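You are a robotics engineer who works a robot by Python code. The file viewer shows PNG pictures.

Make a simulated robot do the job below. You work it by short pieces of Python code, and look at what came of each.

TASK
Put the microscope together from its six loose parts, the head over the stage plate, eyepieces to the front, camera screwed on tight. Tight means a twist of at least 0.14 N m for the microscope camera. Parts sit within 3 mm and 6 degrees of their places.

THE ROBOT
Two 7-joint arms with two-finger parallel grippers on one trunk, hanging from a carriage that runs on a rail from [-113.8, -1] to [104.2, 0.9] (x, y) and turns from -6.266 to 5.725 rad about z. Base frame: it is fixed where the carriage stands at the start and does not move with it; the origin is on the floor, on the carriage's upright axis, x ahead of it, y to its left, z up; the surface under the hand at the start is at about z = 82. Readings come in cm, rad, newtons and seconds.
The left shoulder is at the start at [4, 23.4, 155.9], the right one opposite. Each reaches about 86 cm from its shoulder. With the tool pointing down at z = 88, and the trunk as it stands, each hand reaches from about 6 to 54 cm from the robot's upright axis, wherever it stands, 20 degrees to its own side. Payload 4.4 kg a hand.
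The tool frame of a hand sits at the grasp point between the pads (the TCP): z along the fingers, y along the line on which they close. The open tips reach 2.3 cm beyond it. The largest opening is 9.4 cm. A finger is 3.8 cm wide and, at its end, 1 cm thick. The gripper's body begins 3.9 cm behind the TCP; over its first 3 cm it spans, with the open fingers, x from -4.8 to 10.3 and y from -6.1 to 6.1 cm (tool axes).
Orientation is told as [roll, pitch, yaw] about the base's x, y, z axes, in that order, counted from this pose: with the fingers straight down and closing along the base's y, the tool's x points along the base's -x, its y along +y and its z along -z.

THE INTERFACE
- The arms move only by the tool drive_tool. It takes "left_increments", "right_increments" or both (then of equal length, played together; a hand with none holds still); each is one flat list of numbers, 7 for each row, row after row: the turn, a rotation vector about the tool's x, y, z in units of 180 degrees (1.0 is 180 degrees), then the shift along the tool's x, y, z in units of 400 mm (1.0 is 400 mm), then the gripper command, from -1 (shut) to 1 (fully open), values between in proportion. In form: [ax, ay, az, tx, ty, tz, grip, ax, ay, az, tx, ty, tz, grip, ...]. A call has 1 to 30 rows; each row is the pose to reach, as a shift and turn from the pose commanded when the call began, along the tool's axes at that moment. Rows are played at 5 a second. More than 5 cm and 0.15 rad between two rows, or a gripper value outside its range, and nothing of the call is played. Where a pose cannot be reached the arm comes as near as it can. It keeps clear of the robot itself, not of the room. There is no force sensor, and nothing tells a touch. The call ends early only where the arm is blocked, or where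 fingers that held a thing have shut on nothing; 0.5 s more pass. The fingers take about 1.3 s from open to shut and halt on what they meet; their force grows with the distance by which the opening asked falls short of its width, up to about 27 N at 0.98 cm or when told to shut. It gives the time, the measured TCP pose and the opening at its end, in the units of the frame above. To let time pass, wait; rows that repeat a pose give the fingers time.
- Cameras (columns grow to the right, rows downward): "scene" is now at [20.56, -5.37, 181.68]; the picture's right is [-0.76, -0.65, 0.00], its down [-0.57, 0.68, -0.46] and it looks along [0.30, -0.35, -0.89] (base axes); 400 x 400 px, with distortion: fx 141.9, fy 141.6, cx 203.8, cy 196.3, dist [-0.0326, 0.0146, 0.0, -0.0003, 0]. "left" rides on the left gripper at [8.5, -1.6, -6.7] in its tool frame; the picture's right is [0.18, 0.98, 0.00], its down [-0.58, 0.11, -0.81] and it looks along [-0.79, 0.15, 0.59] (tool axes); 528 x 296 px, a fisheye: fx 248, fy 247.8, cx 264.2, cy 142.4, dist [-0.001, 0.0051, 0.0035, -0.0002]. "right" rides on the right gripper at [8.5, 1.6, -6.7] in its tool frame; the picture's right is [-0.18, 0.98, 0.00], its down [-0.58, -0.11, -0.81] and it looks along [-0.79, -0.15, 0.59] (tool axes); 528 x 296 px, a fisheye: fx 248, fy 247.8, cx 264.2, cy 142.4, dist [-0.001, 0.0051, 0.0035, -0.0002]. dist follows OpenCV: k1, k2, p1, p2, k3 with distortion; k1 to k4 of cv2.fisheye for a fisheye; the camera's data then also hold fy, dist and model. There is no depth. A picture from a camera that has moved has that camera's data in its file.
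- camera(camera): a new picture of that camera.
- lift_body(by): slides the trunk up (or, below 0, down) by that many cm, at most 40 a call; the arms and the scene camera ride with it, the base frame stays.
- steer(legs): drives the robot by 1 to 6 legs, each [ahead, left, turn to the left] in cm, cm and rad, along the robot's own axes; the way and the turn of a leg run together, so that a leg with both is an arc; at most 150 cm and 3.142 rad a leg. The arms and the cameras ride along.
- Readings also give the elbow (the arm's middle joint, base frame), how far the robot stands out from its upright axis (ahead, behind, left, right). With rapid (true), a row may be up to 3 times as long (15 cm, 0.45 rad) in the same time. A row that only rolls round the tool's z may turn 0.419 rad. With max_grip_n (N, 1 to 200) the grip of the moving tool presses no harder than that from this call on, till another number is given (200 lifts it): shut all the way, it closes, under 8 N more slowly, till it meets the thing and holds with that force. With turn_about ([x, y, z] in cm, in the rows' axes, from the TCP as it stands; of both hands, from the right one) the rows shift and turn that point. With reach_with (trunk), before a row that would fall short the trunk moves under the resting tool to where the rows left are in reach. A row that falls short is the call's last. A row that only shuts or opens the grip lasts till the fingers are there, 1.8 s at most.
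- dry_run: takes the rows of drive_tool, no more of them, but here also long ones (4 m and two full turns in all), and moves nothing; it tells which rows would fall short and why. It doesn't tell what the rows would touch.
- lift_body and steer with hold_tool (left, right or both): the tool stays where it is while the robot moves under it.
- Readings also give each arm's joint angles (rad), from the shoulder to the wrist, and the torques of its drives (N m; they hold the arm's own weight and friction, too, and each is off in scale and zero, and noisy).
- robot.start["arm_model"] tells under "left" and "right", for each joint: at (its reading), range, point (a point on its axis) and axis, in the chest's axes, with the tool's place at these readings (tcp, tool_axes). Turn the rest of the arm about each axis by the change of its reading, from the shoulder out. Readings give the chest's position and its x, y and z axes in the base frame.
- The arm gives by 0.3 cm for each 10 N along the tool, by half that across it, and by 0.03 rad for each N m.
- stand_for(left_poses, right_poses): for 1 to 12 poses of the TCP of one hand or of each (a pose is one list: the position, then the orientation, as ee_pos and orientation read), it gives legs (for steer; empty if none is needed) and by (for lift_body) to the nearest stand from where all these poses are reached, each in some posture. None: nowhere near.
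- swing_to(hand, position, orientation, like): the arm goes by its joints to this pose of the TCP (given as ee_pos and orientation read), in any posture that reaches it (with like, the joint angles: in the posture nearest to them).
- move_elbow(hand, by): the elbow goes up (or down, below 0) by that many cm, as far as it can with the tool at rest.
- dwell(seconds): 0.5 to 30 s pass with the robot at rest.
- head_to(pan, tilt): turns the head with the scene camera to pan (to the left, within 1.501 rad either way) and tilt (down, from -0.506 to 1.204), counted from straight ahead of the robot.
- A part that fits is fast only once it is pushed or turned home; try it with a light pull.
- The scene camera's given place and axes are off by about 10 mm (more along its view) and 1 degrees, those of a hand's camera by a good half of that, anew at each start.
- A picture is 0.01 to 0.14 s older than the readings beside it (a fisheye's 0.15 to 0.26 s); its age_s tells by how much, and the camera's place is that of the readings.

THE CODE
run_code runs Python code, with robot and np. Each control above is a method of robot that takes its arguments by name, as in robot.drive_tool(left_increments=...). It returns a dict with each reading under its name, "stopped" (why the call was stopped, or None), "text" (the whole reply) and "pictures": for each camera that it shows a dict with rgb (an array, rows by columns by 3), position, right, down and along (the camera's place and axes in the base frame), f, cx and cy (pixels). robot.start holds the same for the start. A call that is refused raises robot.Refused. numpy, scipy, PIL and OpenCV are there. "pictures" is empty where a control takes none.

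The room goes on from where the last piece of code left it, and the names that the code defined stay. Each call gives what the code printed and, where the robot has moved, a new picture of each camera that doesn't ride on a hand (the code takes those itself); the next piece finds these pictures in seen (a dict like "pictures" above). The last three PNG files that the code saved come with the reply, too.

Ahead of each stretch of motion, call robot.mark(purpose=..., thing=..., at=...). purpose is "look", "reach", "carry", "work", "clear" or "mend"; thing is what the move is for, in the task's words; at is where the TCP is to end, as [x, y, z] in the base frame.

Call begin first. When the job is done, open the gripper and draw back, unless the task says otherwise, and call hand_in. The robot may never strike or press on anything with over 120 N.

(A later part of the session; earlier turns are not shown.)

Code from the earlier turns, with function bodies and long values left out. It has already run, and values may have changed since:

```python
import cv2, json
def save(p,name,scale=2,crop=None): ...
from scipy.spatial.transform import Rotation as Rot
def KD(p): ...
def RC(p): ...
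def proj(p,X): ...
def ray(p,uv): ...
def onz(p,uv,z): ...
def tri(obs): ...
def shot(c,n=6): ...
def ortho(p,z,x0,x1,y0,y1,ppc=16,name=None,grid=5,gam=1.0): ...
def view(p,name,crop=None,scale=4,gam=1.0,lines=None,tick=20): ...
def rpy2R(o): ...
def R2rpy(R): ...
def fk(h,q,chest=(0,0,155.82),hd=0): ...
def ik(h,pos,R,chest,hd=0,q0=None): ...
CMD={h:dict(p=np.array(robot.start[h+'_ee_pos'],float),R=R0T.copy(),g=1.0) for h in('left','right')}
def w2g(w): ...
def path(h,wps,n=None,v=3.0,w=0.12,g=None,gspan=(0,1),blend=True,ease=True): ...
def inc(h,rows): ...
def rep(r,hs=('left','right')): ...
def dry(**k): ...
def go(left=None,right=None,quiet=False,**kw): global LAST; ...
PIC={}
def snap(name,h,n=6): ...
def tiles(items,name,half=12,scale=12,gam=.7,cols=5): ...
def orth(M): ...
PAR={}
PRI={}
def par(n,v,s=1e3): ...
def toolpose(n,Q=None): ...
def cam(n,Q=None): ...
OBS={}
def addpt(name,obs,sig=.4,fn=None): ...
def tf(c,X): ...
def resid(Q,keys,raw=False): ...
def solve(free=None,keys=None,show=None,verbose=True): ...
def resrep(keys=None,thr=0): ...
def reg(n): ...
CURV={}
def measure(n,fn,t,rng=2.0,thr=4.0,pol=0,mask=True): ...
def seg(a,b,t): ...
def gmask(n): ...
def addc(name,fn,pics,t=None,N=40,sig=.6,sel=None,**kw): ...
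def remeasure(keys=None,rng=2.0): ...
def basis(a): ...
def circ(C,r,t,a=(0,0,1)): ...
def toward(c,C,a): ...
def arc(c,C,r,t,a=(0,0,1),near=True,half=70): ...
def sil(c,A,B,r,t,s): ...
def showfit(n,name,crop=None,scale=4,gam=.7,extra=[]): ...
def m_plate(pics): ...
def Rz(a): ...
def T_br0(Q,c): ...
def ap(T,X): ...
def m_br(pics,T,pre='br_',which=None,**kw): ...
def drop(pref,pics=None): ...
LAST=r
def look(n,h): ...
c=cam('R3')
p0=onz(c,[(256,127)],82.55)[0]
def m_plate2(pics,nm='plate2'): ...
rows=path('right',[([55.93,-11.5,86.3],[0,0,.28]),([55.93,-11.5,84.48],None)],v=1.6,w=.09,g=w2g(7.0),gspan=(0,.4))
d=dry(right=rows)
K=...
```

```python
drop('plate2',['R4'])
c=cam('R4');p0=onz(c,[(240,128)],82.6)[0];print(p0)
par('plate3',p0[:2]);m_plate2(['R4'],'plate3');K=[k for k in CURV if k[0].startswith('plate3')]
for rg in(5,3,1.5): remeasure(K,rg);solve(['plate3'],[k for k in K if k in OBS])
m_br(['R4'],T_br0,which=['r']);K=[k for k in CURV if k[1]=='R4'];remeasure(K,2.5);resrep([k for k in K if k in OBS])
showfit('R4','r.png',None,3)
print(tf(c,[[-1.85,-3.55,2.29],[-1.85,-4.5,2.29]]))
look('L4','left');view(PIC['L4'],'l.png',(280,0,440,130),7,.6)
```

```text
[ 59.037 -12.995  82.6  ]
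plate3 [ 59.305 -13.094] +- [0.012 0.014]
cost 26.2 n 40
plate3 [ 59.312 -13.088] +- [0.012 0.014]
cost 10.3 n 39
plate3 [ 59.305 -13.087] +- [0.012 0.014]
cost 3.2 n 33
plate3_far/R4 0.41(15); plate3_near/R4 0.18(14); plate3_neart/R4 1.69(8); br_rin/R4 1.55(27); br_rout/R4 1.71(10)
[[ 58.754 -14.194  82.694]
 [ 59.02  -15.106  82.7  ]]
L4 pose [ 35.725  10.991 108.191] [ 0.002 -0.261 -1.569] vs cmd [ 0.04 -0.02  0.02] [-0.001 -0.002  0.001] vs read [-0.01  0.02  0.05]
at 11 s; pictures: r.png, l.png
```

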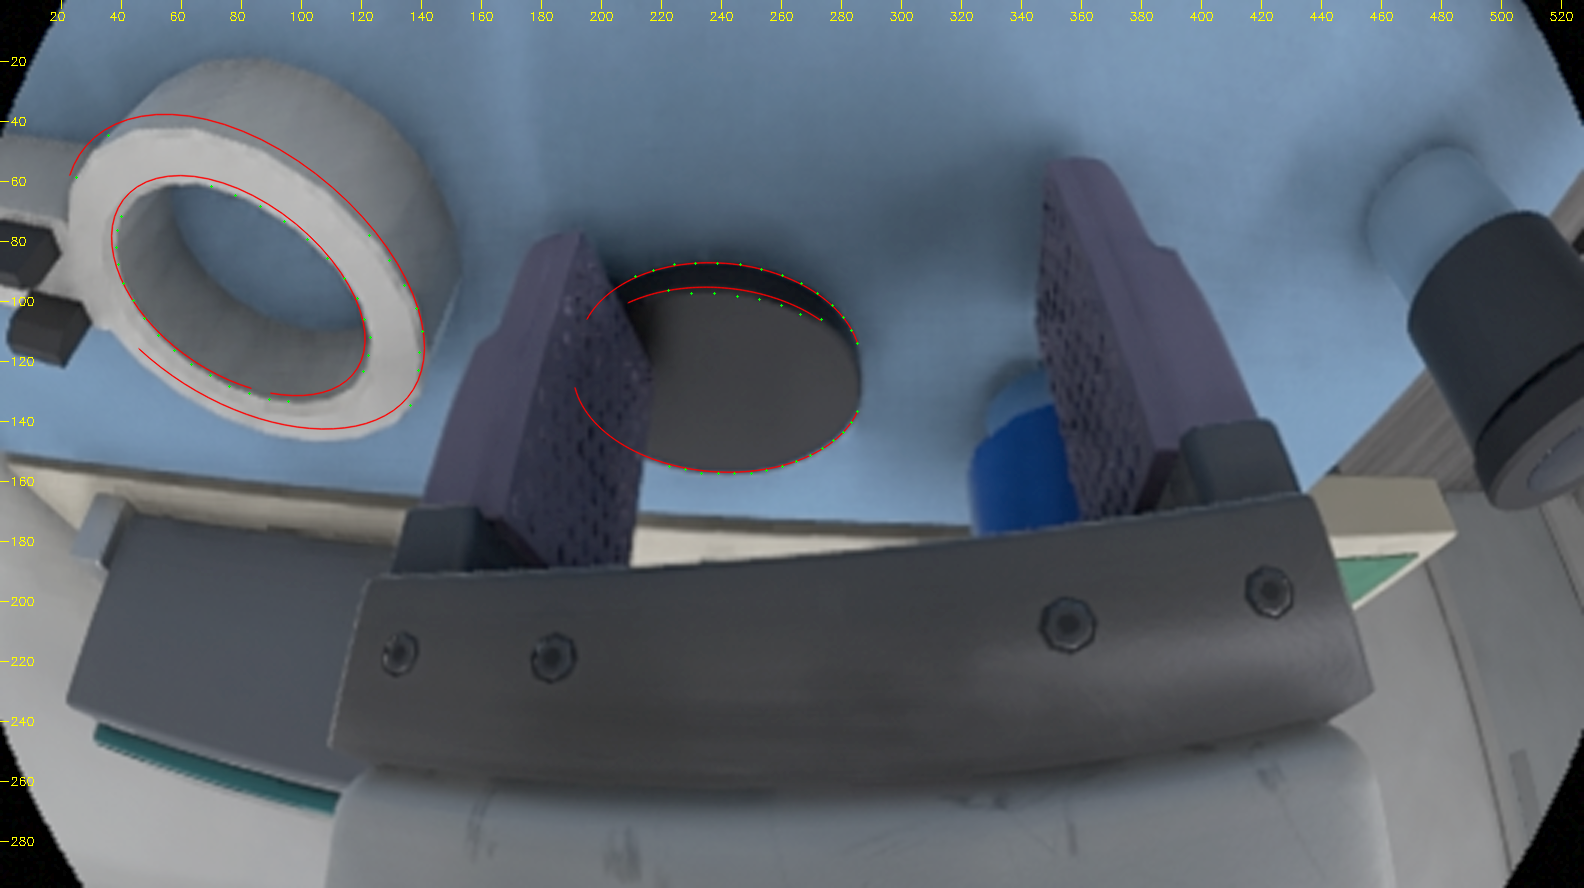

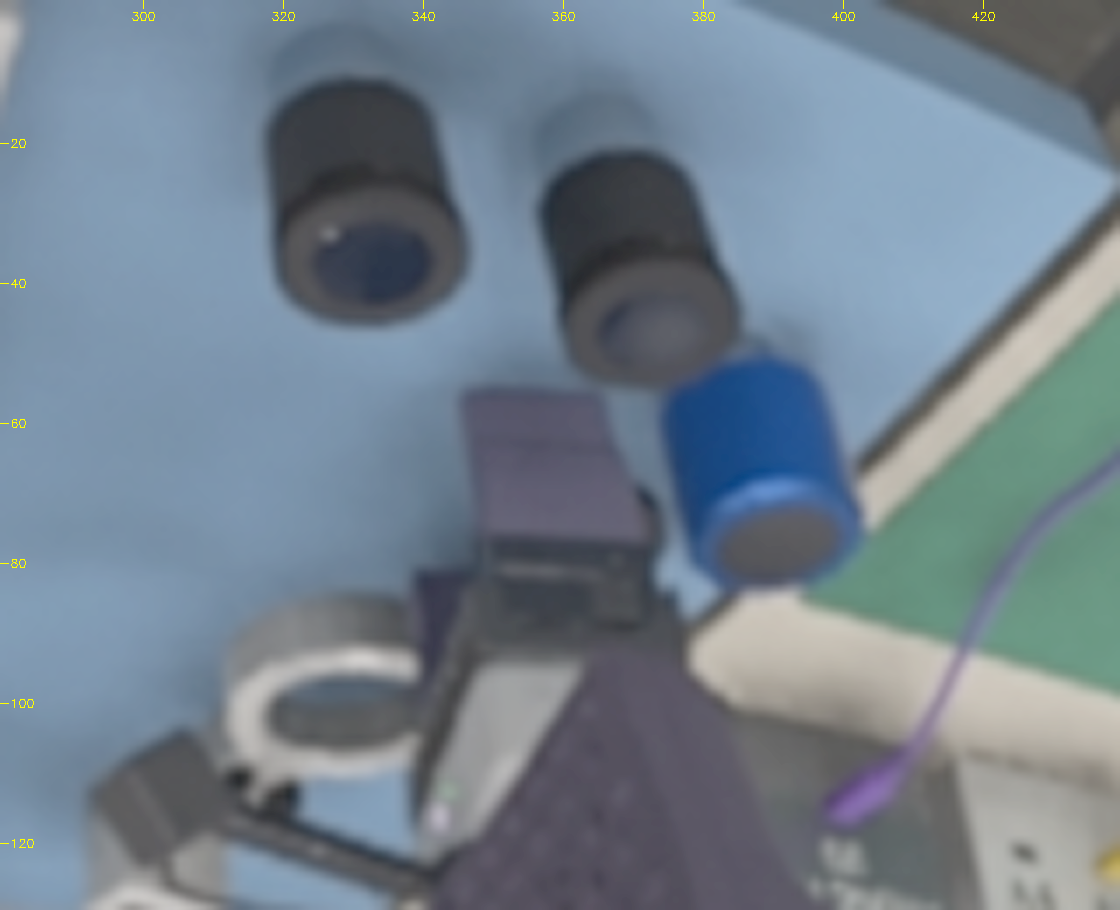

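```python
def reg(n): par('d_'+n,np.zeros(6),np.r_[[.07]*3,[.0015]*3])
for n in list(PAR):
    if n.startswith('d_'): PRI[n]=(np.zeros(6),np.r_[[.07]*3,[.0015]*3])
PRI['d_R4']=(np.zeros(6),np.r_[[.15]*3,[.004]*3])
addpt('wood',dict(R4=(485.3,177.3),R3=(503,151.5)),.6);addpt('green1',dict(R4=(473,184),R3=(491,160.5)),.6)
addc('e2_top',CURV[('e2_top','R0')]['fn'],['R4'],N=16)
K=[k for k in CURV if k[1]=='R4']
for rg in(4.5,2): remeasure(K,rg);solve(['d_R4','plate3'],verbose=False)
remeasure(rng=1.5);solve();resrep(thr=.4)
print(dry(right=path('right',[([55.9,-11.7,86.6],[0,0,.4]),([59.2,-13.1,86.6],[0,0,.8]),([59.2,-13.1,84.5],None)],v=1.6))['text'])
```

```text
m_left [-0.027 -0.173  0.261 -0.011 -0.003 -0.008] +- [0.061 0.032 0.071 0.002 0.002 0.002]
m_right [-0.361 -0.546 -0.104 -0.001 -0.     0.006] +- [0.056 0.033 0.075 0.002 0.002 0.002]
m_scene [ 0.537  0.293  0.205 -0.006  0.016 -0.008] +- [1.016 1.047 0.719 0.01  0.01  0.007]
d_L0 [-0.028 -0.     0.049  0.001 -0.001 -0.003] +- [0.054 0.052 0.057 0.001 0.001 0.001]
d_L1 [ 0.043  0.016 -0.033 -0.001  0.     0.003] +- [0.055 0.06  0.057 0.001 0.001 0.001]
d_R0 [ 0.028 -0.039  0.001 -0.001  0.    -0.   ] +- [0.056 0.057 0.055 0.001 0.001 0.001]
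d_R1 [ 0.038  0.006  0.014 -0.    -0.001 -0.   ] +- [0.043 0.044 0.045 0.001 0.001 0.001]
fing [1.821 2.29  4.78 ] +- [0.019 0.049 0.028]
e1_c [46.258  0.147 87.883] +- [0.058 0.049 0.088]
e2_c [52.41   0.475 87.867] +- [0.06  0.048 0.084]
cam_c [59.864 -5.325 87.333] +- [0.097 0.065 0.116]
wood [66.206 18.103 81.74 ] +- [0.139 0.129 0.14 ]
green1 [67.597 16.48  81.987] +- [0.138 0.122 0.135]
green2 [ 68.083 -13.453  81.78 ] +- [0.144 0.077 0.155]
matc [65.214  5.203 81.863] +- [0.122 0.081 0.138]
sk1 [ 54.436 -35.383  86.689] +- [0.128 0.1   0.141]
sk2 [ 55.418 -31.563  86.684] +- [0.122 0.093 0.134]
box1 [ 68.02  -19.092  82.406] +- [0.237 0.109 0.249]
zt [81.927] +- [0.09]
plate [51.302 -9.38   0.637  2.874] +- [0.062 0.045 0.026 0.012]
br [ 52.681 -32.891  -0.267] +- [0.086 0.061 0.003]
brd [11.529  1.923  2.749  3.866] +- [0.03  0.041 0.009 0.011]
sk [4.734 2.355 1.937 1.32  0.899] +- [0.045 0.018 0.018 0.022 0.021]
bar [1.494] +- [0.016]
eyd [1.183 1.877] +- [0.016 0.015]
d_L2 [ 0.006  0.031 -0.077  0.002  0.001  0.   ] +- [0.058 0.063 0.061 0.001 0.001 0.001]
d_R2 [ 0.014  0.051 -0.004  0.001  0.    -0.   ] +- [0.046 0.045 0.044 0.001 0.001 0.001]
d_R3 [-0.048 -0.071  0.038 -0.001  0.     0.001] +- [0.043 0.047 0.045 0.001 0.001 0.001]
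d_L3 [-0.  0.  0. -0. -0. -0.] +- [0.07  0.07  0.07  0.002 0.002 0.002]
plate2 [ 55.799 -11.495] +- [0.073 0.052]
d_R4 [-0.225  0.03   0.066  0.004  0.006 -0.   ] +- [0.05  0.051 0.048 0.002 0.002 0.002]
plate3 [ 59.141 -13.036] +- [0.077 0.055]
d_L4 [0. 0. 0. 0. 0. 0.] +- [0.07  0.07  0.07  0.002 0.002 0.002]
cost 111.6 n 1292
fb/L0 [-0.2  1. ]; fd/L0 [ 0.1 -1.1]; fd/R0 [-0.3  0.7]; e2_c/L0 [-0.7 -0. ]; matc/L0 [0.1 0.6]; matc/L1 [-0.6 -0.3]; wood/R4 [ 0.7 -0.4]; br_rin/L1 0.42(36); plate2_neart/R3 0.68(4); br_rin/R3 0.62(15); br_so3/R3 0.46(6); br_si0/R3 0.42(2); br_si1/R3 0.54(4); e2_lens/R3 0.57(7); br_rout/R4 0.91(25)
right hand would fall short: row 8, 9 (row 8: the arm is stretched; short by 0.4 cm and 0.0 rad; the last pose is in reach with the trunk moved by -10.0 cm; with reach_with the robot looks for a place from which the rows are in reach)
right hand would fall short: row 8, 9 (row 8: the arm is stretched; short by 0.4 cm and 0.0 rad; the last pose is in reach with the trunk moved by -10.0 cm; with reach_with the robot looks for a place from which the rows are in reach)
at 11 s; pictures: scene
```

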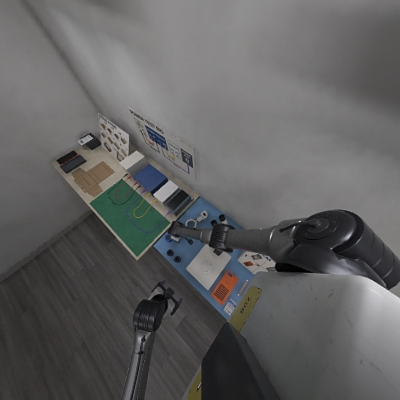

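```python
robot.mark(purpose='mend',thing='stage plate',at=[59.15,-13.05,86.6])
r=go(right=path('right',[([55.9,-11.6,86.5],[0,0,.33]),([55.7,-13.05,86.7],[0,0,.75])],v=1.6,w=.11,g=w2g(7.4),gspan=(.4,1)))
look('R5','right');c=cam('R5')
m_plate2(['R5'],'plate3');K=[k for k in CURV if k[1]=='R5'];remeasure(K,3);resrep([k for k in K if k in OBS]);showfit('R5','r.png',None,2)
```

```text
t 13.3 stopped None chest [11.78, 0.06, 155.86]
right [55.47, -13.19, 86.72] [-0.003, 0.002, 0.747] w 7.3 err [-0.23 -0.14  0.02] elbow [30.32, -23.19, 121.37] 
   q [0.328, 0.038, -0.55, 0.794, 0.223, -1.07, -0.339] tau [13.79, -2.96, 1.67, 4.56, 0.0, 0.19, 0.1]
R5 pose [ 55.462 -12.948  86.707] [-0.004  0.002  0.751] vs cmd [-0.24  0.1   0.01] [-0.004 -0.001  0.001] vs read [-0.01  0.24 -0.01]
plate3_far/R5 0.86(16); plate3_near/R5 0.98(18); plate3_neart/R5 0.70(8)
at 13 s; pictures: scene, r.png
```

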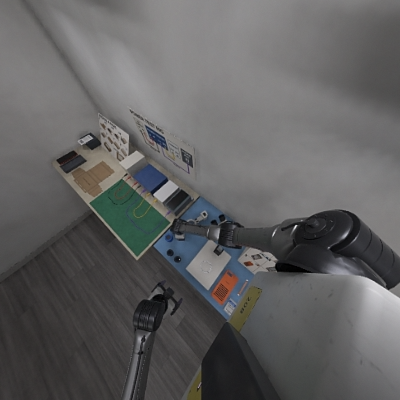

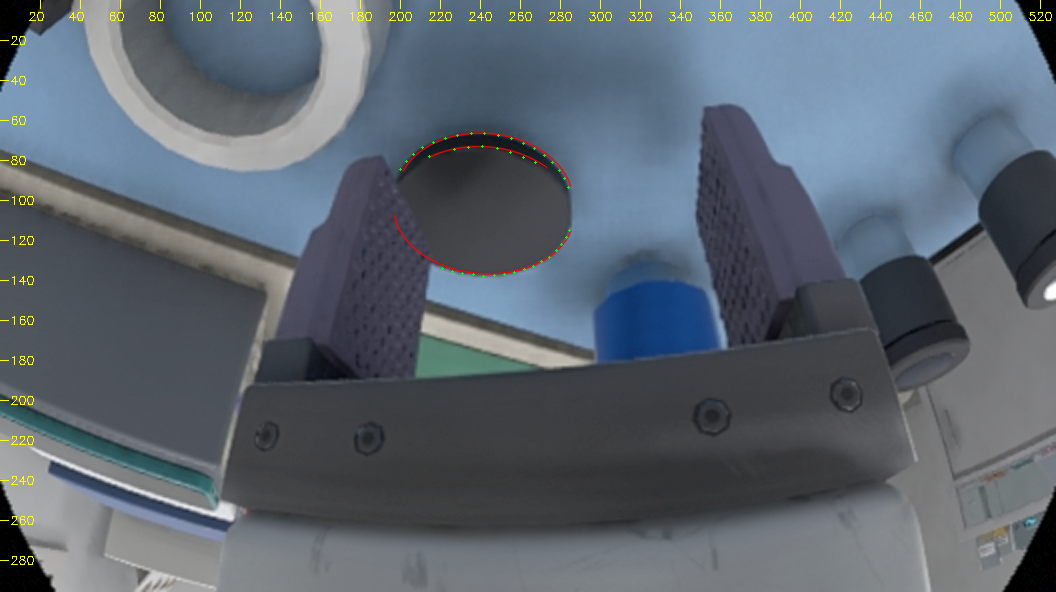

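```python
robot.mark(purpose='reach',thing='stage plate',at=[59.15,-13.05,84.5])
c0=np.array(LAST['chest position'])
r=robot.steer(legs=[[3.7,0,0]],hold_tool='left');LAST=r
CMD['right']['p']=CMD['right']['p']+(np.array(r['chest position'])-c0)*[1,1,0];rep(r)
look('R6','right');pos,R=look('L6','left');CMD['left']['p']=(pos+np.array(r['left_ee_pos']))/2
m_plate2(['R6'],'plate3');m_br(['R5'],T_br0,which=['r']);K=[k for k in CURV if k[1] in('R5','R6')];remeasure(K,3);resrep([k for k in K if k in OBS])
solve(['d_R5','d_R6','plate3'],verbose=False);remeasure(K,1.5);solve(show=['d_R5','d_R6','plate3','zt','plate','m_right'])
pos,R=toolpose('R6');print('tool',pos,'plate-tool',PAR['plate3']-pos[:2],'tip above table',pos[2]-2.29-PAR['zt'])
showfit('R6','r.png',None,2)
```

```text
t 15.0 stopped None chest [15.36, 0.13, 155.95]
left [35.56, 10.98, 107.89] [-0.001, -0.261, -1.569] w 9.4 err [-0.13 -0.03 -0.28] elbow [17.22, 42.14, 123.23] 
   q [-0.127, 0.585, -0.862, 2.22, 0.403, -1.454, -0.569] tau [3.85, 2.78, 2.43, 8.48, 0.09, 0.16, 0.02]
right [59.2, -13.13, 86.72] [-0.003, 0.002, 0.746] w 7.3 err [-0.08 -0.15  0.02] elbow [33.96, -22.91, 121.19] 
   q [0.328, 0.037, -0.55, 0.794, 0.223, -1.07, -0.339] tau [13.21, -2.99, 1.77, 4.94, -0.08, 0.13, 0.07]
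R6 pose [ 59.162 -12.927  86.641] [-0.004  0.001  0.747] vs cmd [-0.12  0.05 -0.06] [-0.004 -0.002 -0.003] vs read [-0.04  0.2  -0.08]
L6 pose [ 35.58   11.045 108.139] [-0.    -0.26  -1.569] vs cmd [-0.11  0.04 -0.03] [-0.     0.     0.001] vs read [0.02 0.07 0.25]
plate3_far/R5 0.86(16); plate3_near/R5 0.98(18); plate3_neart/R5 0.70(8); plate3_far/R6 1.08(24); plate3_near/R6 1.29(18); plate3_neart/R6 0.86(6); br_rin/R5 2.13(18); br_rout/R5 2.20(12)
m_right [-0.38  -0.537 -0.069  0.    -0.001  0.007] +- [0.05  0.032 0.071 0.001 0.002 0.002]
zt [81.956] +- [0.08]
plate [51.329 -9.407  0.624  2.882] +- [0.052 0.038 0.017 0.01 ]
plate3 [ 59.144 -13.1  ] +- [0.06  0.042]
d_R5 [-0.013  0.032 -0.08   0.001  0.    -0.001] +- [0.036 0.037 0.038 0.001 0.001 0.001]
d_R6 [-0.021  0.035 -0.027 -0.     0.    -0.   ] +- [0.038 0.04  0.04  0.002 0.002 0.002]
cost 124.6 n 1434
tool [ 59.141 -12.892  86.614] plate-tool [ 0.003 -0.208] tip above table [2.368]
at 15 s; pictures: scene, r.png
```

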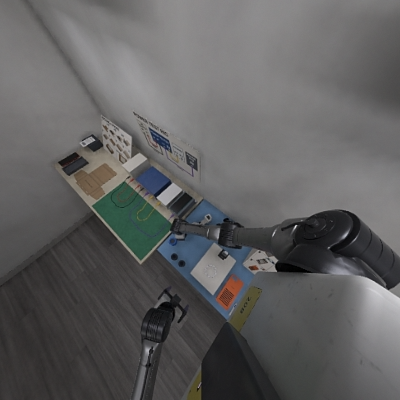

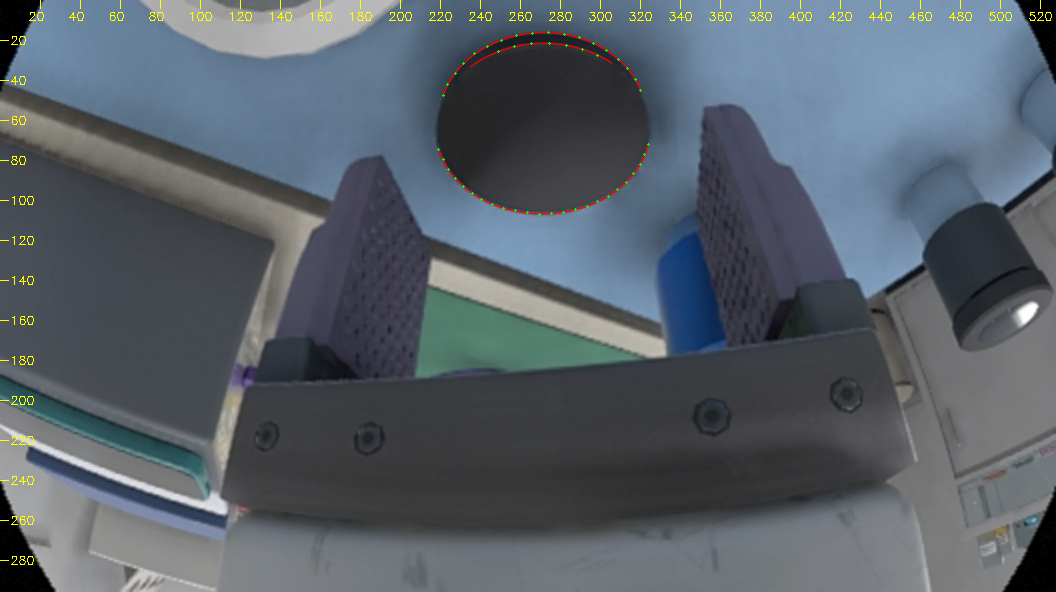

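```python
def rel(h,d,dR=None): 
    c=CMD[h];return (c['p']+np.array(d,float),c['R'] if dR is None else Rot.from_rotvec(dR).as_matrix()@c['R'])
def hold(rows,g,n=1): return rows+[(rows[-1][0],rows[-1][1],g)]*n
rows=hold(path('right',[rel('right',[0,-.18,-2.16])],n=4),CMD['right']['g'])
r=go(right=hold(rows,-1.0),max_grip_n=16)
look('R7','right')
par('plh',[0,0,2.5,0,0],[2,2,1,.05,.05])
def T_plh(Q,c):
    a=c['T'][1]@np.array([Q['plh'][3],Q['plh'][4],-1.]);a/=np.linalg.norm(a);return tf(c,Q['plh'][:3]),a
def m_plh(pics):
    addc('plh_far',lambda Q,c,t:arc(c,T_plh(Q,c)[0]+T_plh(Q,c)[1]*Q['plate'][2],Q['plate'][3],t,T_plh(Q,c)[1],near=False,half=90),pics,N=24)
    addc('plh_near',lambda Q,c,t:arc(c,T_plh(Q,c)[0],Q['plate'][3],t,T_plh(Q,c)[1],half=70),pics,N=24)
m_plh(['R7']);K=[k for k in CURV if k[1]=='R7']
for rg in(4,2): remeasure(K,rg);solve(['plh'],[k for k in K if k in OBS])
showfit('R7','r.png',None,2)
```

```text
t 17.2 stopped None chest [15.37, 0.13, 155.95]
right [59.15, -13.4, 84.7] [-0.003, 0.0, 0.746] w 5.66 err [-0.13 -0.24  0.16] elbow [35.74, -22.19, 121.95] 
   q [0.377, 0.003, -0.545, 0.621, 0.234, -0.96, -0.368] tau [13.69, -3.01, 1.9, 4.41, -0.07, 0.08, 0.13]
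R7 pose [ 59.226 -13.221  84.682] [-0.003  0.     0.745] vs cmd [-0.05 -0.06  0.14] [-0.003 -0.002 -0.005] vs read [ 0.08  0.18 -0.02]
plh [-0.057 -0.013  2.607  0.001 -0.004] +- [0.045 0.013 0.055 0.011 0.008]
cost 0.9 n 40
plh [-0.074 -0.012  2.628  0.005 -0.004] +- [0.05  0.013 0.061 0.013 0.008]
cost 0.7 n 39
at 17 s; pictures: scene, r.png
```

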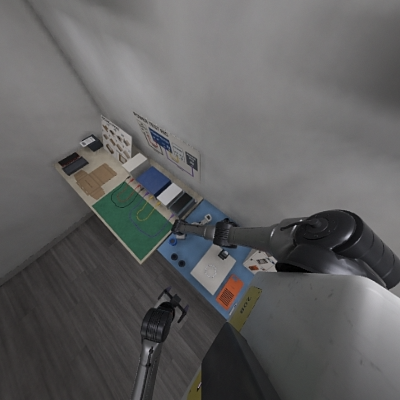

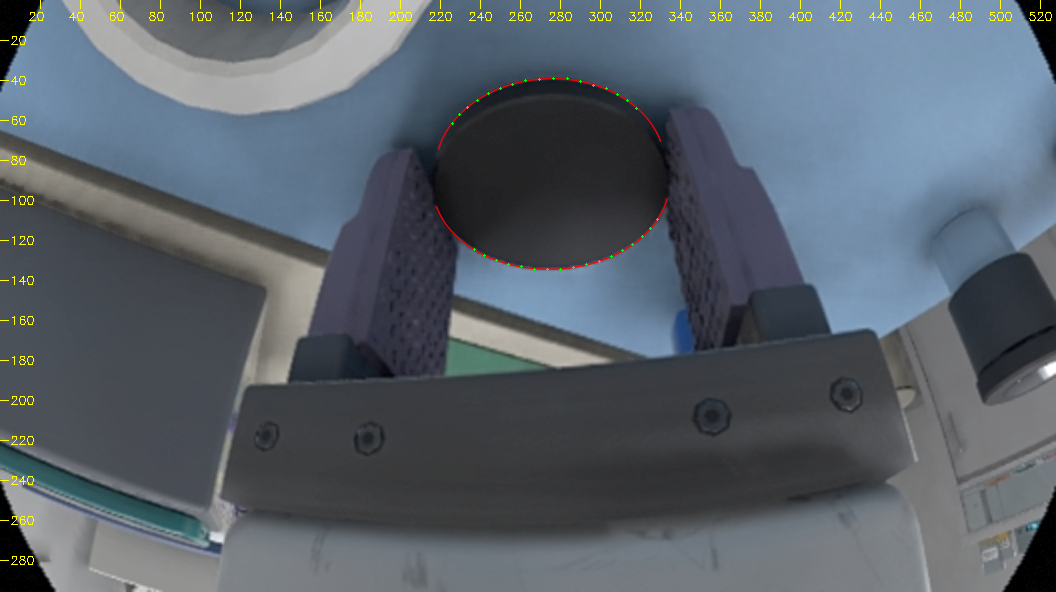

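```python
robot.mark(purpose='carry',thing='stage plate',at=[30.25,-8.1,86.5])
rows=path('right',[([58.5,-13,91],[0,0,.68]),([31.5,-8.1,95.5],[0,0,0])],v=2.8)
d=dry(right=rows)
if 'every row' in d['text']:
    r=go(right=rows);look('R8','right');look('L8','left')
    view(PIC['R8'],'r.png',None,3,.8);view(PIC['L8'],'l.png',(150,0,300,180),6,.8)
```

```text
every row is in reach
t 21.0 stopped None chest [15.37, 0.14, 155.95]
right [31.36, -8.13, 95.3] [-0.001, -0.002, -0.006] w 5.66 err [-0.14 -0.03 -0.2 ] elbow [4.07, -23.07, 121.67] 
   q [-0.496, 0.031, -0.473, 1.808, -0.202, -1.351, 0.485] tau [-2.36, -4.27, -0.8, 5.51, -0.09, 0.12, 0.12]
R8 pose [31.373 -7.9   95.346] [-0.002 -0.004 -0.002] vs cmd [-0.13  0.2  -0.15] [-0.002 -0.004 -0.002] vs read [0.01 0.23 0.05]
L8 pose [ 35.6    11.066 108.137] [-0.    -0.26  -1.569] vs cmd [0.03 0.05 0.12] [-0.     0.     0.001] vs read [0.02 0.07 0.26]
at 21 s; pictures: scene, r.png, l.png
```

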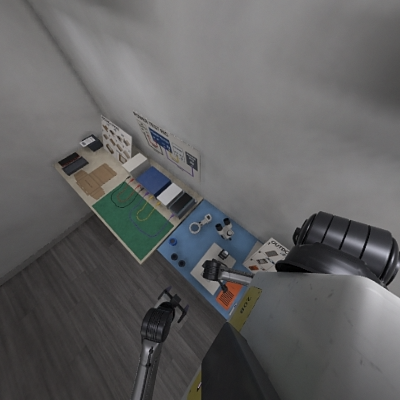

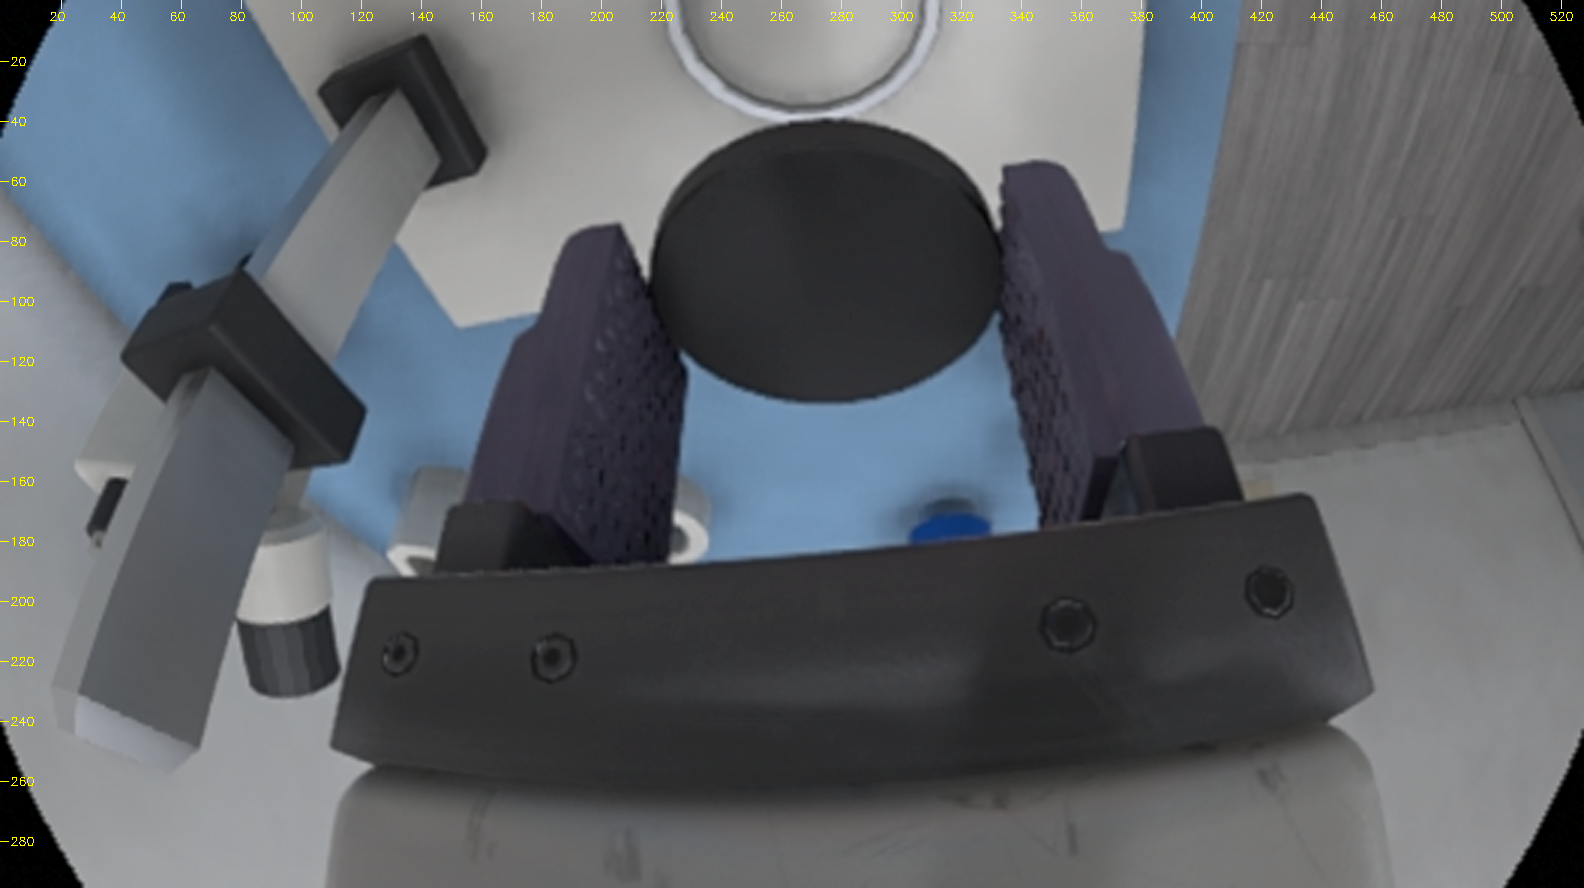

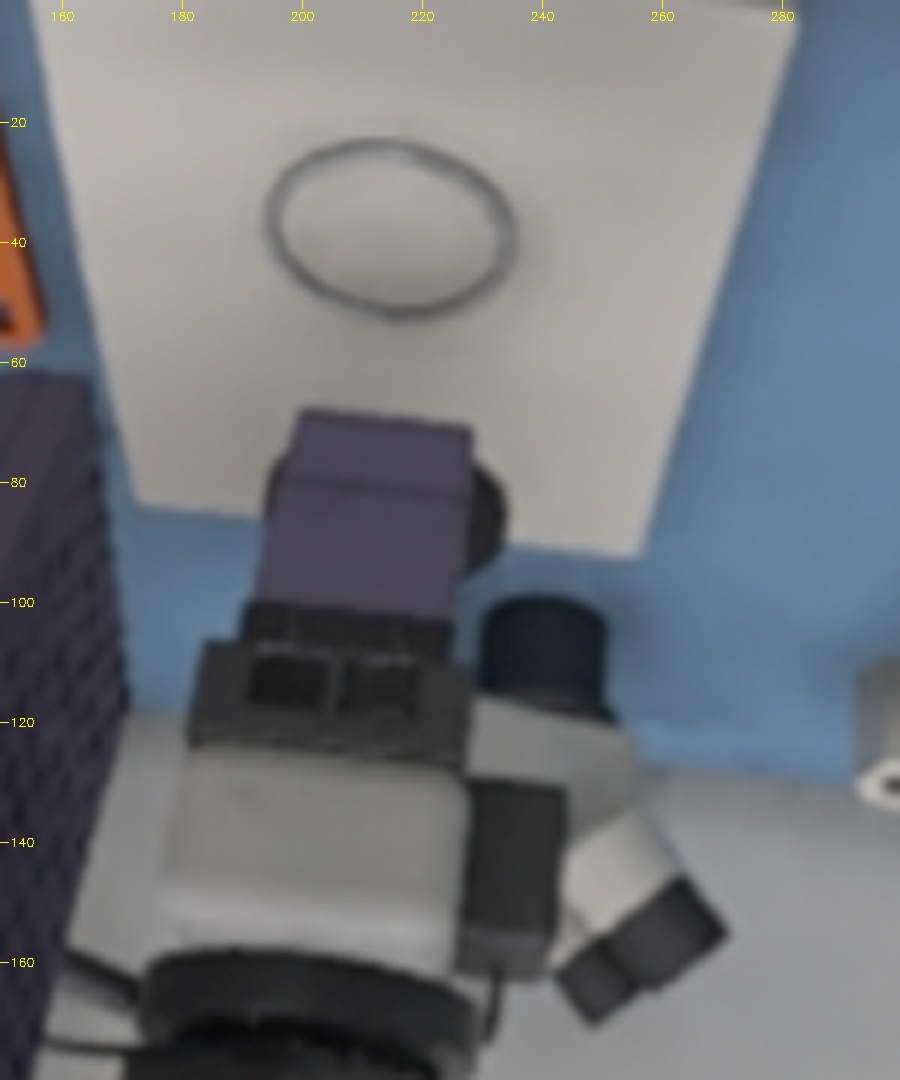

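```python
par('st',[30.3,-19.6,83.8,0.0]);par('post',[1.2,.8,17.0]);par('col',[2.0,1.6,9.0,10.6]);par('foot',[2.0,1.6,.8]);par('base',[9,-3.3,20.6]);par('rim',[11.5,3.0,3.35,.3])
def T_st(Q,c=None): return Q['st'][:3],Rz(Q['st'][3])
S=lambda f:(lambda Q,c:ap(T_st(Q),f(Q)))
addpt('p_b1',dict(R8=(151.7,108.7),L1=(254,92.7)),.5,S(lambda Q:[Q['base'][0],Q['base'][1],0]))
addpt('p_b2',dict(L1=(171,83.8)),.5,S(lambda Q:[-Q['base'][0],Q['base'][1],0]))
addpt('p_b3',dict(R8=(374.3,75.7),L8=(283,4)),.5,S(lambda Q:[Q['base'][0],Q['base'][2],0]))
addpt('p_f1',dict(R8=(141.7,10.7),L1=(200,73.2)),.5,S(lambda Q:[-Q['foot'][0],Q['foot'][1],0]))
addpt('p_f2',dict(R8=(162,50.5),L1=(222.3,75)),.5,S(lambda Q:[Q['foot'][0],Q['foot'][1],0]))
addpt('p_f3',dict(R8=(158.7,57.3)),.5,S(lambda Q:[Q['foot'][0],Q['foot'][1],Q['foot'][2]]))
addpt('p_c1',dict(R8=(122,136),L1=(215.5,120)),.5,S(lambda Q:[Q['col'][0],Q['col'][1],Q['col'][2]]))
addpt('p_c2',dict(R8=(116,153.3)),.5,S(lambda Q:[Q['col'][0],Q['col'][1],Q['col'][3]]))
addpt('p_c3',dict(R8=(80,88.5),L1=(191,117.8)),.5,S(lambda Q:[-Q['col'][0],Q['col'][1],Q['col'][2]]))
addpt('p_c4',dict(R8=(40,118.3),L1=(192,131.5)),.5,S(lambda Q:[-Q['col'][0],-Q['col'][1],Q['col'][3]]))
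addpt('p_p1',dict(R8=(66.3,248.5),L1=(205.8,162.5)),.5,S(lambda Q:[Q['post'][0],Q['post'][1],Q['post'][2]]))
addpt('p_p2',dict(R8=(25.3,231.5),L1=(190.5,161.3)),.5,S(lambda Q:[-Q['post'][0],Q['post'][1],Q['post'][2]]))
K=[k for k in OBS if k[0].startswith('p_')];F=['st','post','col','foot','base']
solve(F,K,verbose=False);solve(F+['d_R8'],K);resrep(K)
def SL(f): return lambda Q,c,t:ap(T_st(Q),seg(*f(Q),.1+.8*t))
def box(nm,sa,sb):
    g=lambda Q,s:[s[0]*Q[nm][0],s[1]*Q[nm][1],Q[nm][s[2]] if s[2] else 0];return SL(lambda Q:(g(Q,sa),g(Q,sb)))
STL={'cfb':box('col',(-1,1,2),(1,1,2)),'clb':box('col',(-1,-1,2),(-1,1,2)),'cfr':box('col',(1,1,2),(1,1,3)),'cfl':box('col',(-1,1,2),(-1,1,3)),'cbl':box('col',(-1,-1,2),(-1,-1,3)),
'ffb':box('foot',(-1,1,0),(1,1,0)),'flb':box('foot',(-1,-1,0),(-1,1,0)),
'pfr':SL(lambda Q:([Q['post'][0],Q['post'][1],11.5],[*Q['post']])),'pfl':SL(lambda Q:([-Q['post'][0],Q['post'][1],11.5],[-Q['post'][0],*Q['post'][1:]])),
'pfr0':SL(lambda Q:([Q['post'][0],Q['post'][1],2],[*Q['post'][:2],8])),'pfl0':SL(lambda Q:([-Q['post'][0],Q['post'][1],2],[-Q['post'][0],Q['post'][1],8])),
'pft':box('post',(-1,1,2),(1,1,2)),
'bback':SL(lambda Q:([2.5,Q['base'][1],0],[9,Q['base'][1],0])),'bback2':SL(lambda Q:([-9,Q['base'][1],0],[-2.5,Q['base'][1],0])),
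'bright':SL(lambda Q:([Q['base'][0],-3,0],[Q['base'][0],20,0])),'bright2':SL(lambda Q:([Q['base'][0],-3.3,0],[Q['base'][0],-.5,0])),'bleft':SL(lambda Q:([-Q['base'][0],-3,0],[-Q['base'][0],20,0])),'bfront':SL(lambda Q:([-9,Q['base'][2],0],[9,Q['base'][2],0]))}
def m_st(pics,which,**kw):
    for k in which: addc('st_'+k,STL[k],pics,N=10 if k[0] in 'bp' else 6,**kw)
m_st(['R8'],['cfb','cfr','cbl','ffb','flb','pfr','pfl','pfr0','pfl0','pft','bback2','bright2','bfront'],thr=2.5)
m_st(['L1','L2'],['cfb','cfl','ffb','pfl','pft','bback','bback2','bright'],thr=2.5);m_st(['L8'],['bright','bback2'])
RC_=lambda Q,z:ap(T_st(Q),[0,Q['rim'][0],z])
STL['rim_in_top']=lambda Q,c,t:arc(c,RC_(Q,Q['rim'][3]),Q['rim'][1],t,near=False,half=70)
STL['rim_in_bot']=lambda Q,c,t:arc(c,RC_(Q,0),Q['rim'][1],t,near=False,half=50)
STL['rim_out_top']=lambda Q,c,t:arc(c,RC_(Q,Q['rim'][3]),Q['rim'][2],t,near=False,half=85)
for k in('rim_in_top','rim_out_top'): addc('st_'+k,STL[k],['R8'],N=24)
addpt('rimL',dict(L1=(212.1,38.2),L8=(214.7,38.0)),.4,lambda Q,c:RC_(Q,Q['rim'][3]/2)+[0,.16,0])
K=[k for k in CURV if k[0].startswith('st_')]
remeasure(K,1.5);solve(F+['rim','d_R8','d_L8'],verbose=False);remeasure(K,1.2);solve(show=F+['rim','d_R8','d_L8','zt','m_right','m_left']);resrep([k for k in OBS if k[0][:2] in('st','p_','ri')],.3)
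m_plh(['R8']);K=[k for k in CURV if k[1]=='R8' and k[0].startswith('plh')];remeasure(K,2);resrep(K)
showfit('R8','r.png',(0,0,200,270),4,.8);showfit('R8','a.png',(210,0,330,60),10,1,extra=[STL['rim_in_bot'](PAR,cam('R8'),np.linspace(0,1,30))]);showfit('L1','l.png',(160,10,280,180),6,.8,extra=[circ(RC_(PAR,PAR['rim'][3]),PAR['rim'][i],np.linspace(0,1,50)) for i in(1,2)])
```

```text
st [ 30.393 -19.699  83.904   0.003] +- [0.031 0.121 0.102 0.004]
post [ 1.303  0.855 17.26 ] +- [0.022 0.063 0.098]
col [ 2.176  1.669  9.534 10.864] +- [0.023 0.043 0.076 0.078]
foot [2.122 1.77  1.062] +- [0.03  0.072 0.083]
base [ 8.76  -3.216 20.588] +- [0.073 0.111 0.125]
d_R8 [ 0.121 -0.048  0.004 -0.    -0.001  0.   ] +- [0.053 0.065 0.043 0.001 0.001 0.001]
cost 14.8 n 65
p_b1/R8 [0.2 0.3]; p_b1/L1 [-1.4  0.2]; p_b2/L1 [-0.6  0.1]; p_b3/R8 [-0.2  0.1]; p_b3/L8 [-0.4 -1.7]; p_f1/R8 [-0.3 -0. ]; p_f1/L1 [ 0.4 -0.5]; p_f2/R8 [0.3 0. ]; p_f2/L1 [-0.1  0.1]; p_f3/R8 [-0.1 -0. ]; p_c1/R8 [0.1 0.2]; p_c1/L1 [ 0.5 -0.2]; p_c2/R8 [-0.4  0.1]; p_c3/R8 [0.3 0.4]; p_c3/L1 [ 0.4 -0.7]; p_c4/R8 [-0.1 -0.4]; p_c4/L1 [-0.4  0.1]; p_p1/R8 [-0.1  0.4]; p_p1/L1 [-0.2  0.9]; p_p2/R8 [ 0.3 -0.7]; p_p2/L1 [-0.3  0.4]
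m_left [ 0.009 -0.158  0.23  -0.01  -0.004 -0.007] +- [0.056 0.03  0.068 0.001 0.002 0.002]
m_right [-0.385 -0.526 -0.089  0.001 -0.     0.007] +- [0.048 0.031 0.07  0.001 0.001 0.002]
zt [81.961] +- [0.077]
d_R8 [ 0.184 -0.061 -0.021 -0.001  0.     0.001] +- [0.048 0.065 0.045 0.001 0.001 0.001]
d_L8 [-0.024  0.01   0.001 -0.     0.001 -0.   ] +- [0.051 0.063 0.06  0.001 0.001 0.001]
st [ 30.392 -19.604  83.927   0.005] +- [0.064 0.107 0.106 0.003]
post [ 1.296  0.902 17.26 ] +- [0.009 0.031 0.066]
col [ 2.16   1.683  9.593 10.919] +- [0.018 0.035 0.052 0.057]
foot [2.125 1.662 1.107] +- [0.022 0.049 0.077]
base [ 8.839 -3.299 20.408] +- [0.038 0.061 0.087]
rim [11.506  3.038  3.334  0.418] +- [0.06  0.043 0.037 0.102]
cost 160.7 n 1846
p_b1/R8 [0.7 0.5]; p_b1/L1 [-0.7  0.1]; p_b2/L1 [-0.4 -0. ]; p_b3/R8 [-0.3  0.5]; p_b3/L8 [ 0.2 -1. ]; p_f1/R8 [-0.5 -0.6]; p_f1/L1 [ 0.7 -0.5]; p_f2/R8 [ 0.2 -0.4]; p_c1/L1 [ 0.7 -0.4]; p_c3/R8 [0.5 0.1]; p_c3/L1 [ 0.7 -0.8]; p_c4/R8 [-0.4 -0.4]; p_p1/R8 [0.1 0.5]; p_p2/R8 [ 0.2 -0.8]; st_ffb/L1 0.33(6); st_ffb/L2 0.42(6); st_pft/L2 0.34(10); st_rim_out_top/R8 0.34(23)
plh_far/R8 0.14(17); plh_near/R8 0.19(24)
at 21 s; pictures: r.png, a.png, l.png
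```

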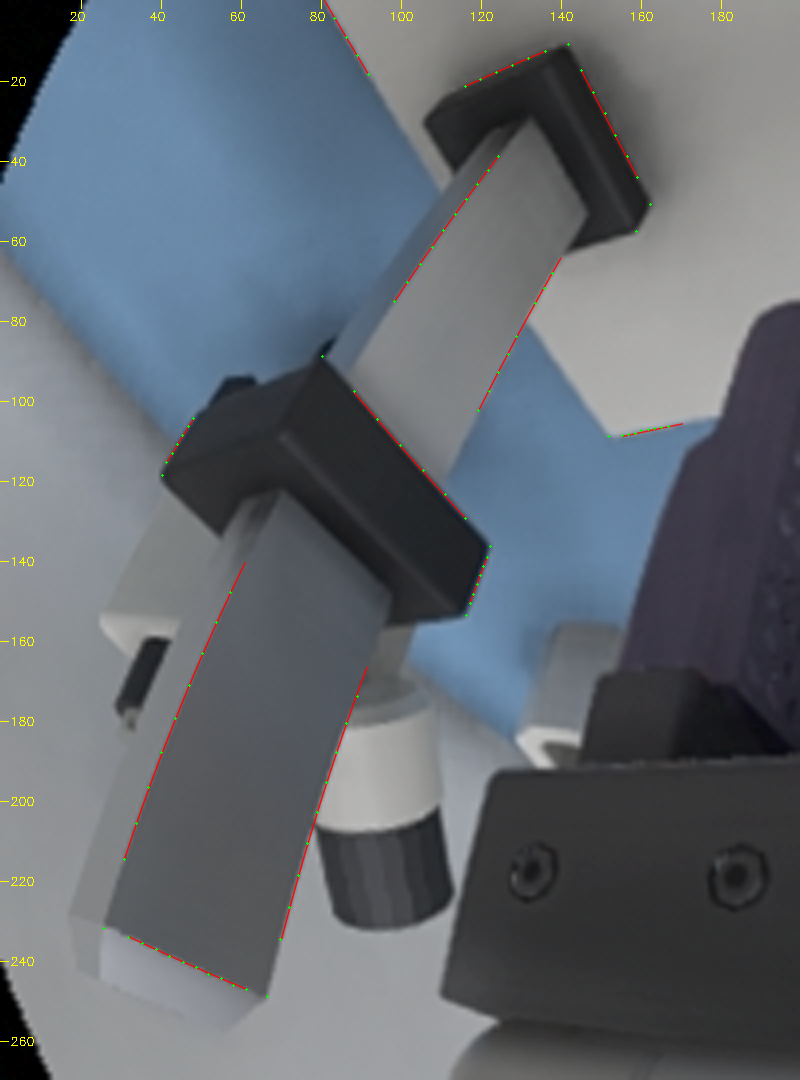

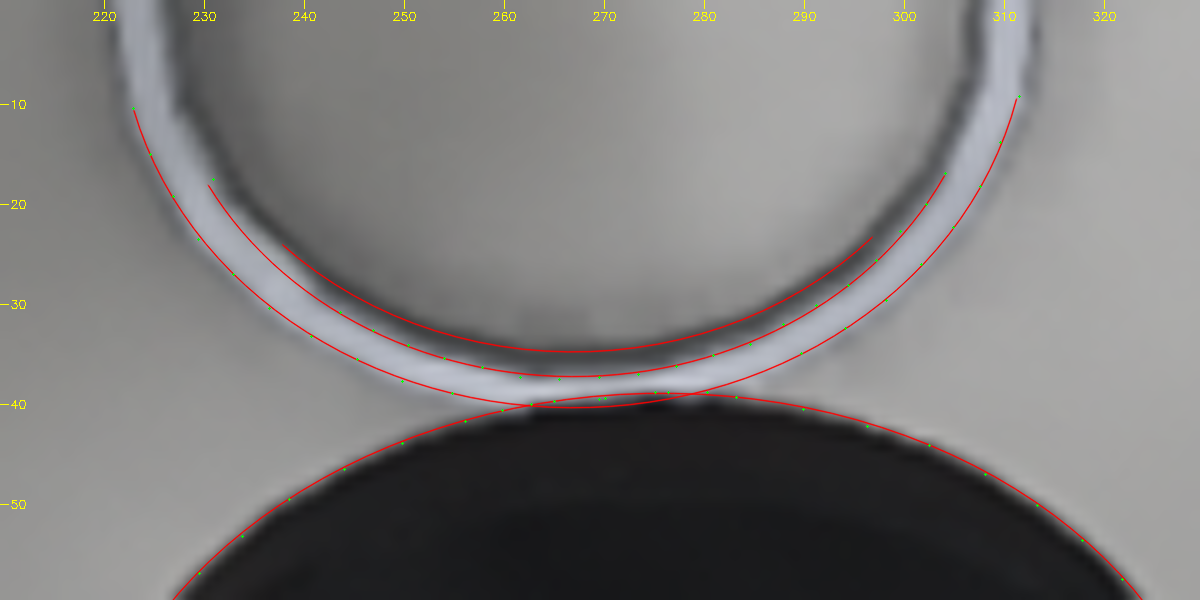

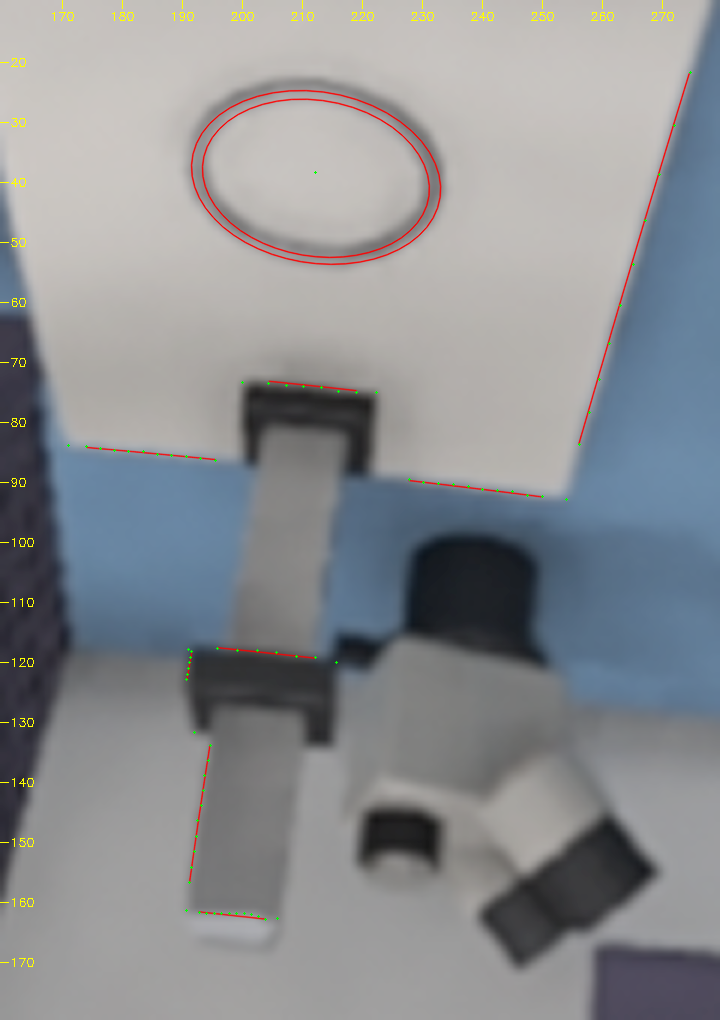

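```python
r=go(right=path('right',[([30.2,-8.2,87.75],[0,0,0])],v=2.2));look('R9','right');look('L9','left')
def notplate(c,X,uv,n):
    C,a=T_plh(PAR,c);tt=np.linspace(0,1,40);h=cv2.convexHull(proj(c,np.vstack([circ(C,2.88,tt,a),circ(C+.62*a,2.88,tt,a)])).astype(np.float32))
    return np.array([cv2.pointPolygonTest(h,(float(u),float(v)),True)<-3 for u,v in uv])
STL['rim_out_nb']=lambda Q,c,t:arc(c,RC_(Q,0),Q['rim'][2],t,half=70)
STL['rim_out_nt']=lambda Q,c,t:arc(c,RC_(Q,Q['rim'][3]),Q['rim'][2],t,half=60)
STL['rim_in_nt']=lambda Q,c,t:arc(c,RC_(Q,Q['rim'][3]),Q['rim'][1],t,half=70)
for k in('rim_out_nb','rim_out_nt','rim_in_nt'): addc('st_'+k,STL[k],['R9'],N=24,sel=notplate,thr=2.5)
m_st(['R9'],['cfb','cfr','ffb','flb','pfr0','pfl0','bback2','bright2'],thr=2.5)
K=[k for k in CURV if k[1]=='R9']
for rg in(2.5,1.5): remeasure(K,rg);solve(['d_R9'],verbose=False)
solve(show=['d_R9','rim','st','post','col']);resrep([k for k in K if k in OBS])
c=cam('R9');print('plate',T_plh(PAR,c),'rim',RC_(PAR,0))
showfit('R9','r.png',None,3,.9);view(PIC['L9'],'l.png',(170,0,270,80),10,.8)
```

```text
t 22.6 stopped None chest [15.38, 0.14, 155.95]
right [30.21, -8.27, 87.76] [-0.001, -0.002, -0.006] w 5.66 err [ 0.01 -0.07  0.01] elbow [5.96, -22.41, 120.7] 
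   q [-0.44, 0.016, -0.461, 1.522, -0.201, -1.122, 0.52] tau [-1.94, -4.36, -1.09, 5.27, -0.01, 0.08, 0.07]
R9 pose [30.01  -8.155 87.594] [-0.003 -0.002 -0.003] vs cmd [-0.19  0.05 -0.16] [-0.003 -0.002 -0.003] vs read [-0.2   0.12 -0.17]
L9 pose [ 35.612  11.057 108.147] [-0.    -0.26  -1.569] vs cmd [0.04 0.04 0.13] [-0.     0.     0.001] vs read [0.01 0.06 0.26]
st [ 30.392 -19.661  83.871   0.007] +- [0.062 0.083 0.089 0.003]
post [ 1.296  0.909 17.308] +- [0.008 0.03  0.052]
col [ 2.162  1.686  9.635 10.962] +- [0.017 0.035 0.043 0.048]
rim [11.512  3.04   3.328  0.502] +- [0.054 0.017 0.017 0.032]
d_R9 [ 0.029  0.053 -0.022  0.    -0.    -0.   ] +- [0.044 0.047 0.054 0.002 0.002 0.001]
cost 173.3 n 1952
st_rim_out_nb/R9 0.27(22); st_rim_out_nt/R9 1.04(10); st_rim_in_nt/R9 0.97(7); st_pfr0/R9 0.11(4); st_pfl0/R9 0.07(10)
plate (array([30.14 , -8.124, 84.931]), array([-0.009, -0.001,  1.   ])) rim [30.31 -8.15 83.87]
at 23 s; pictures: scene, r.png, l.png
```

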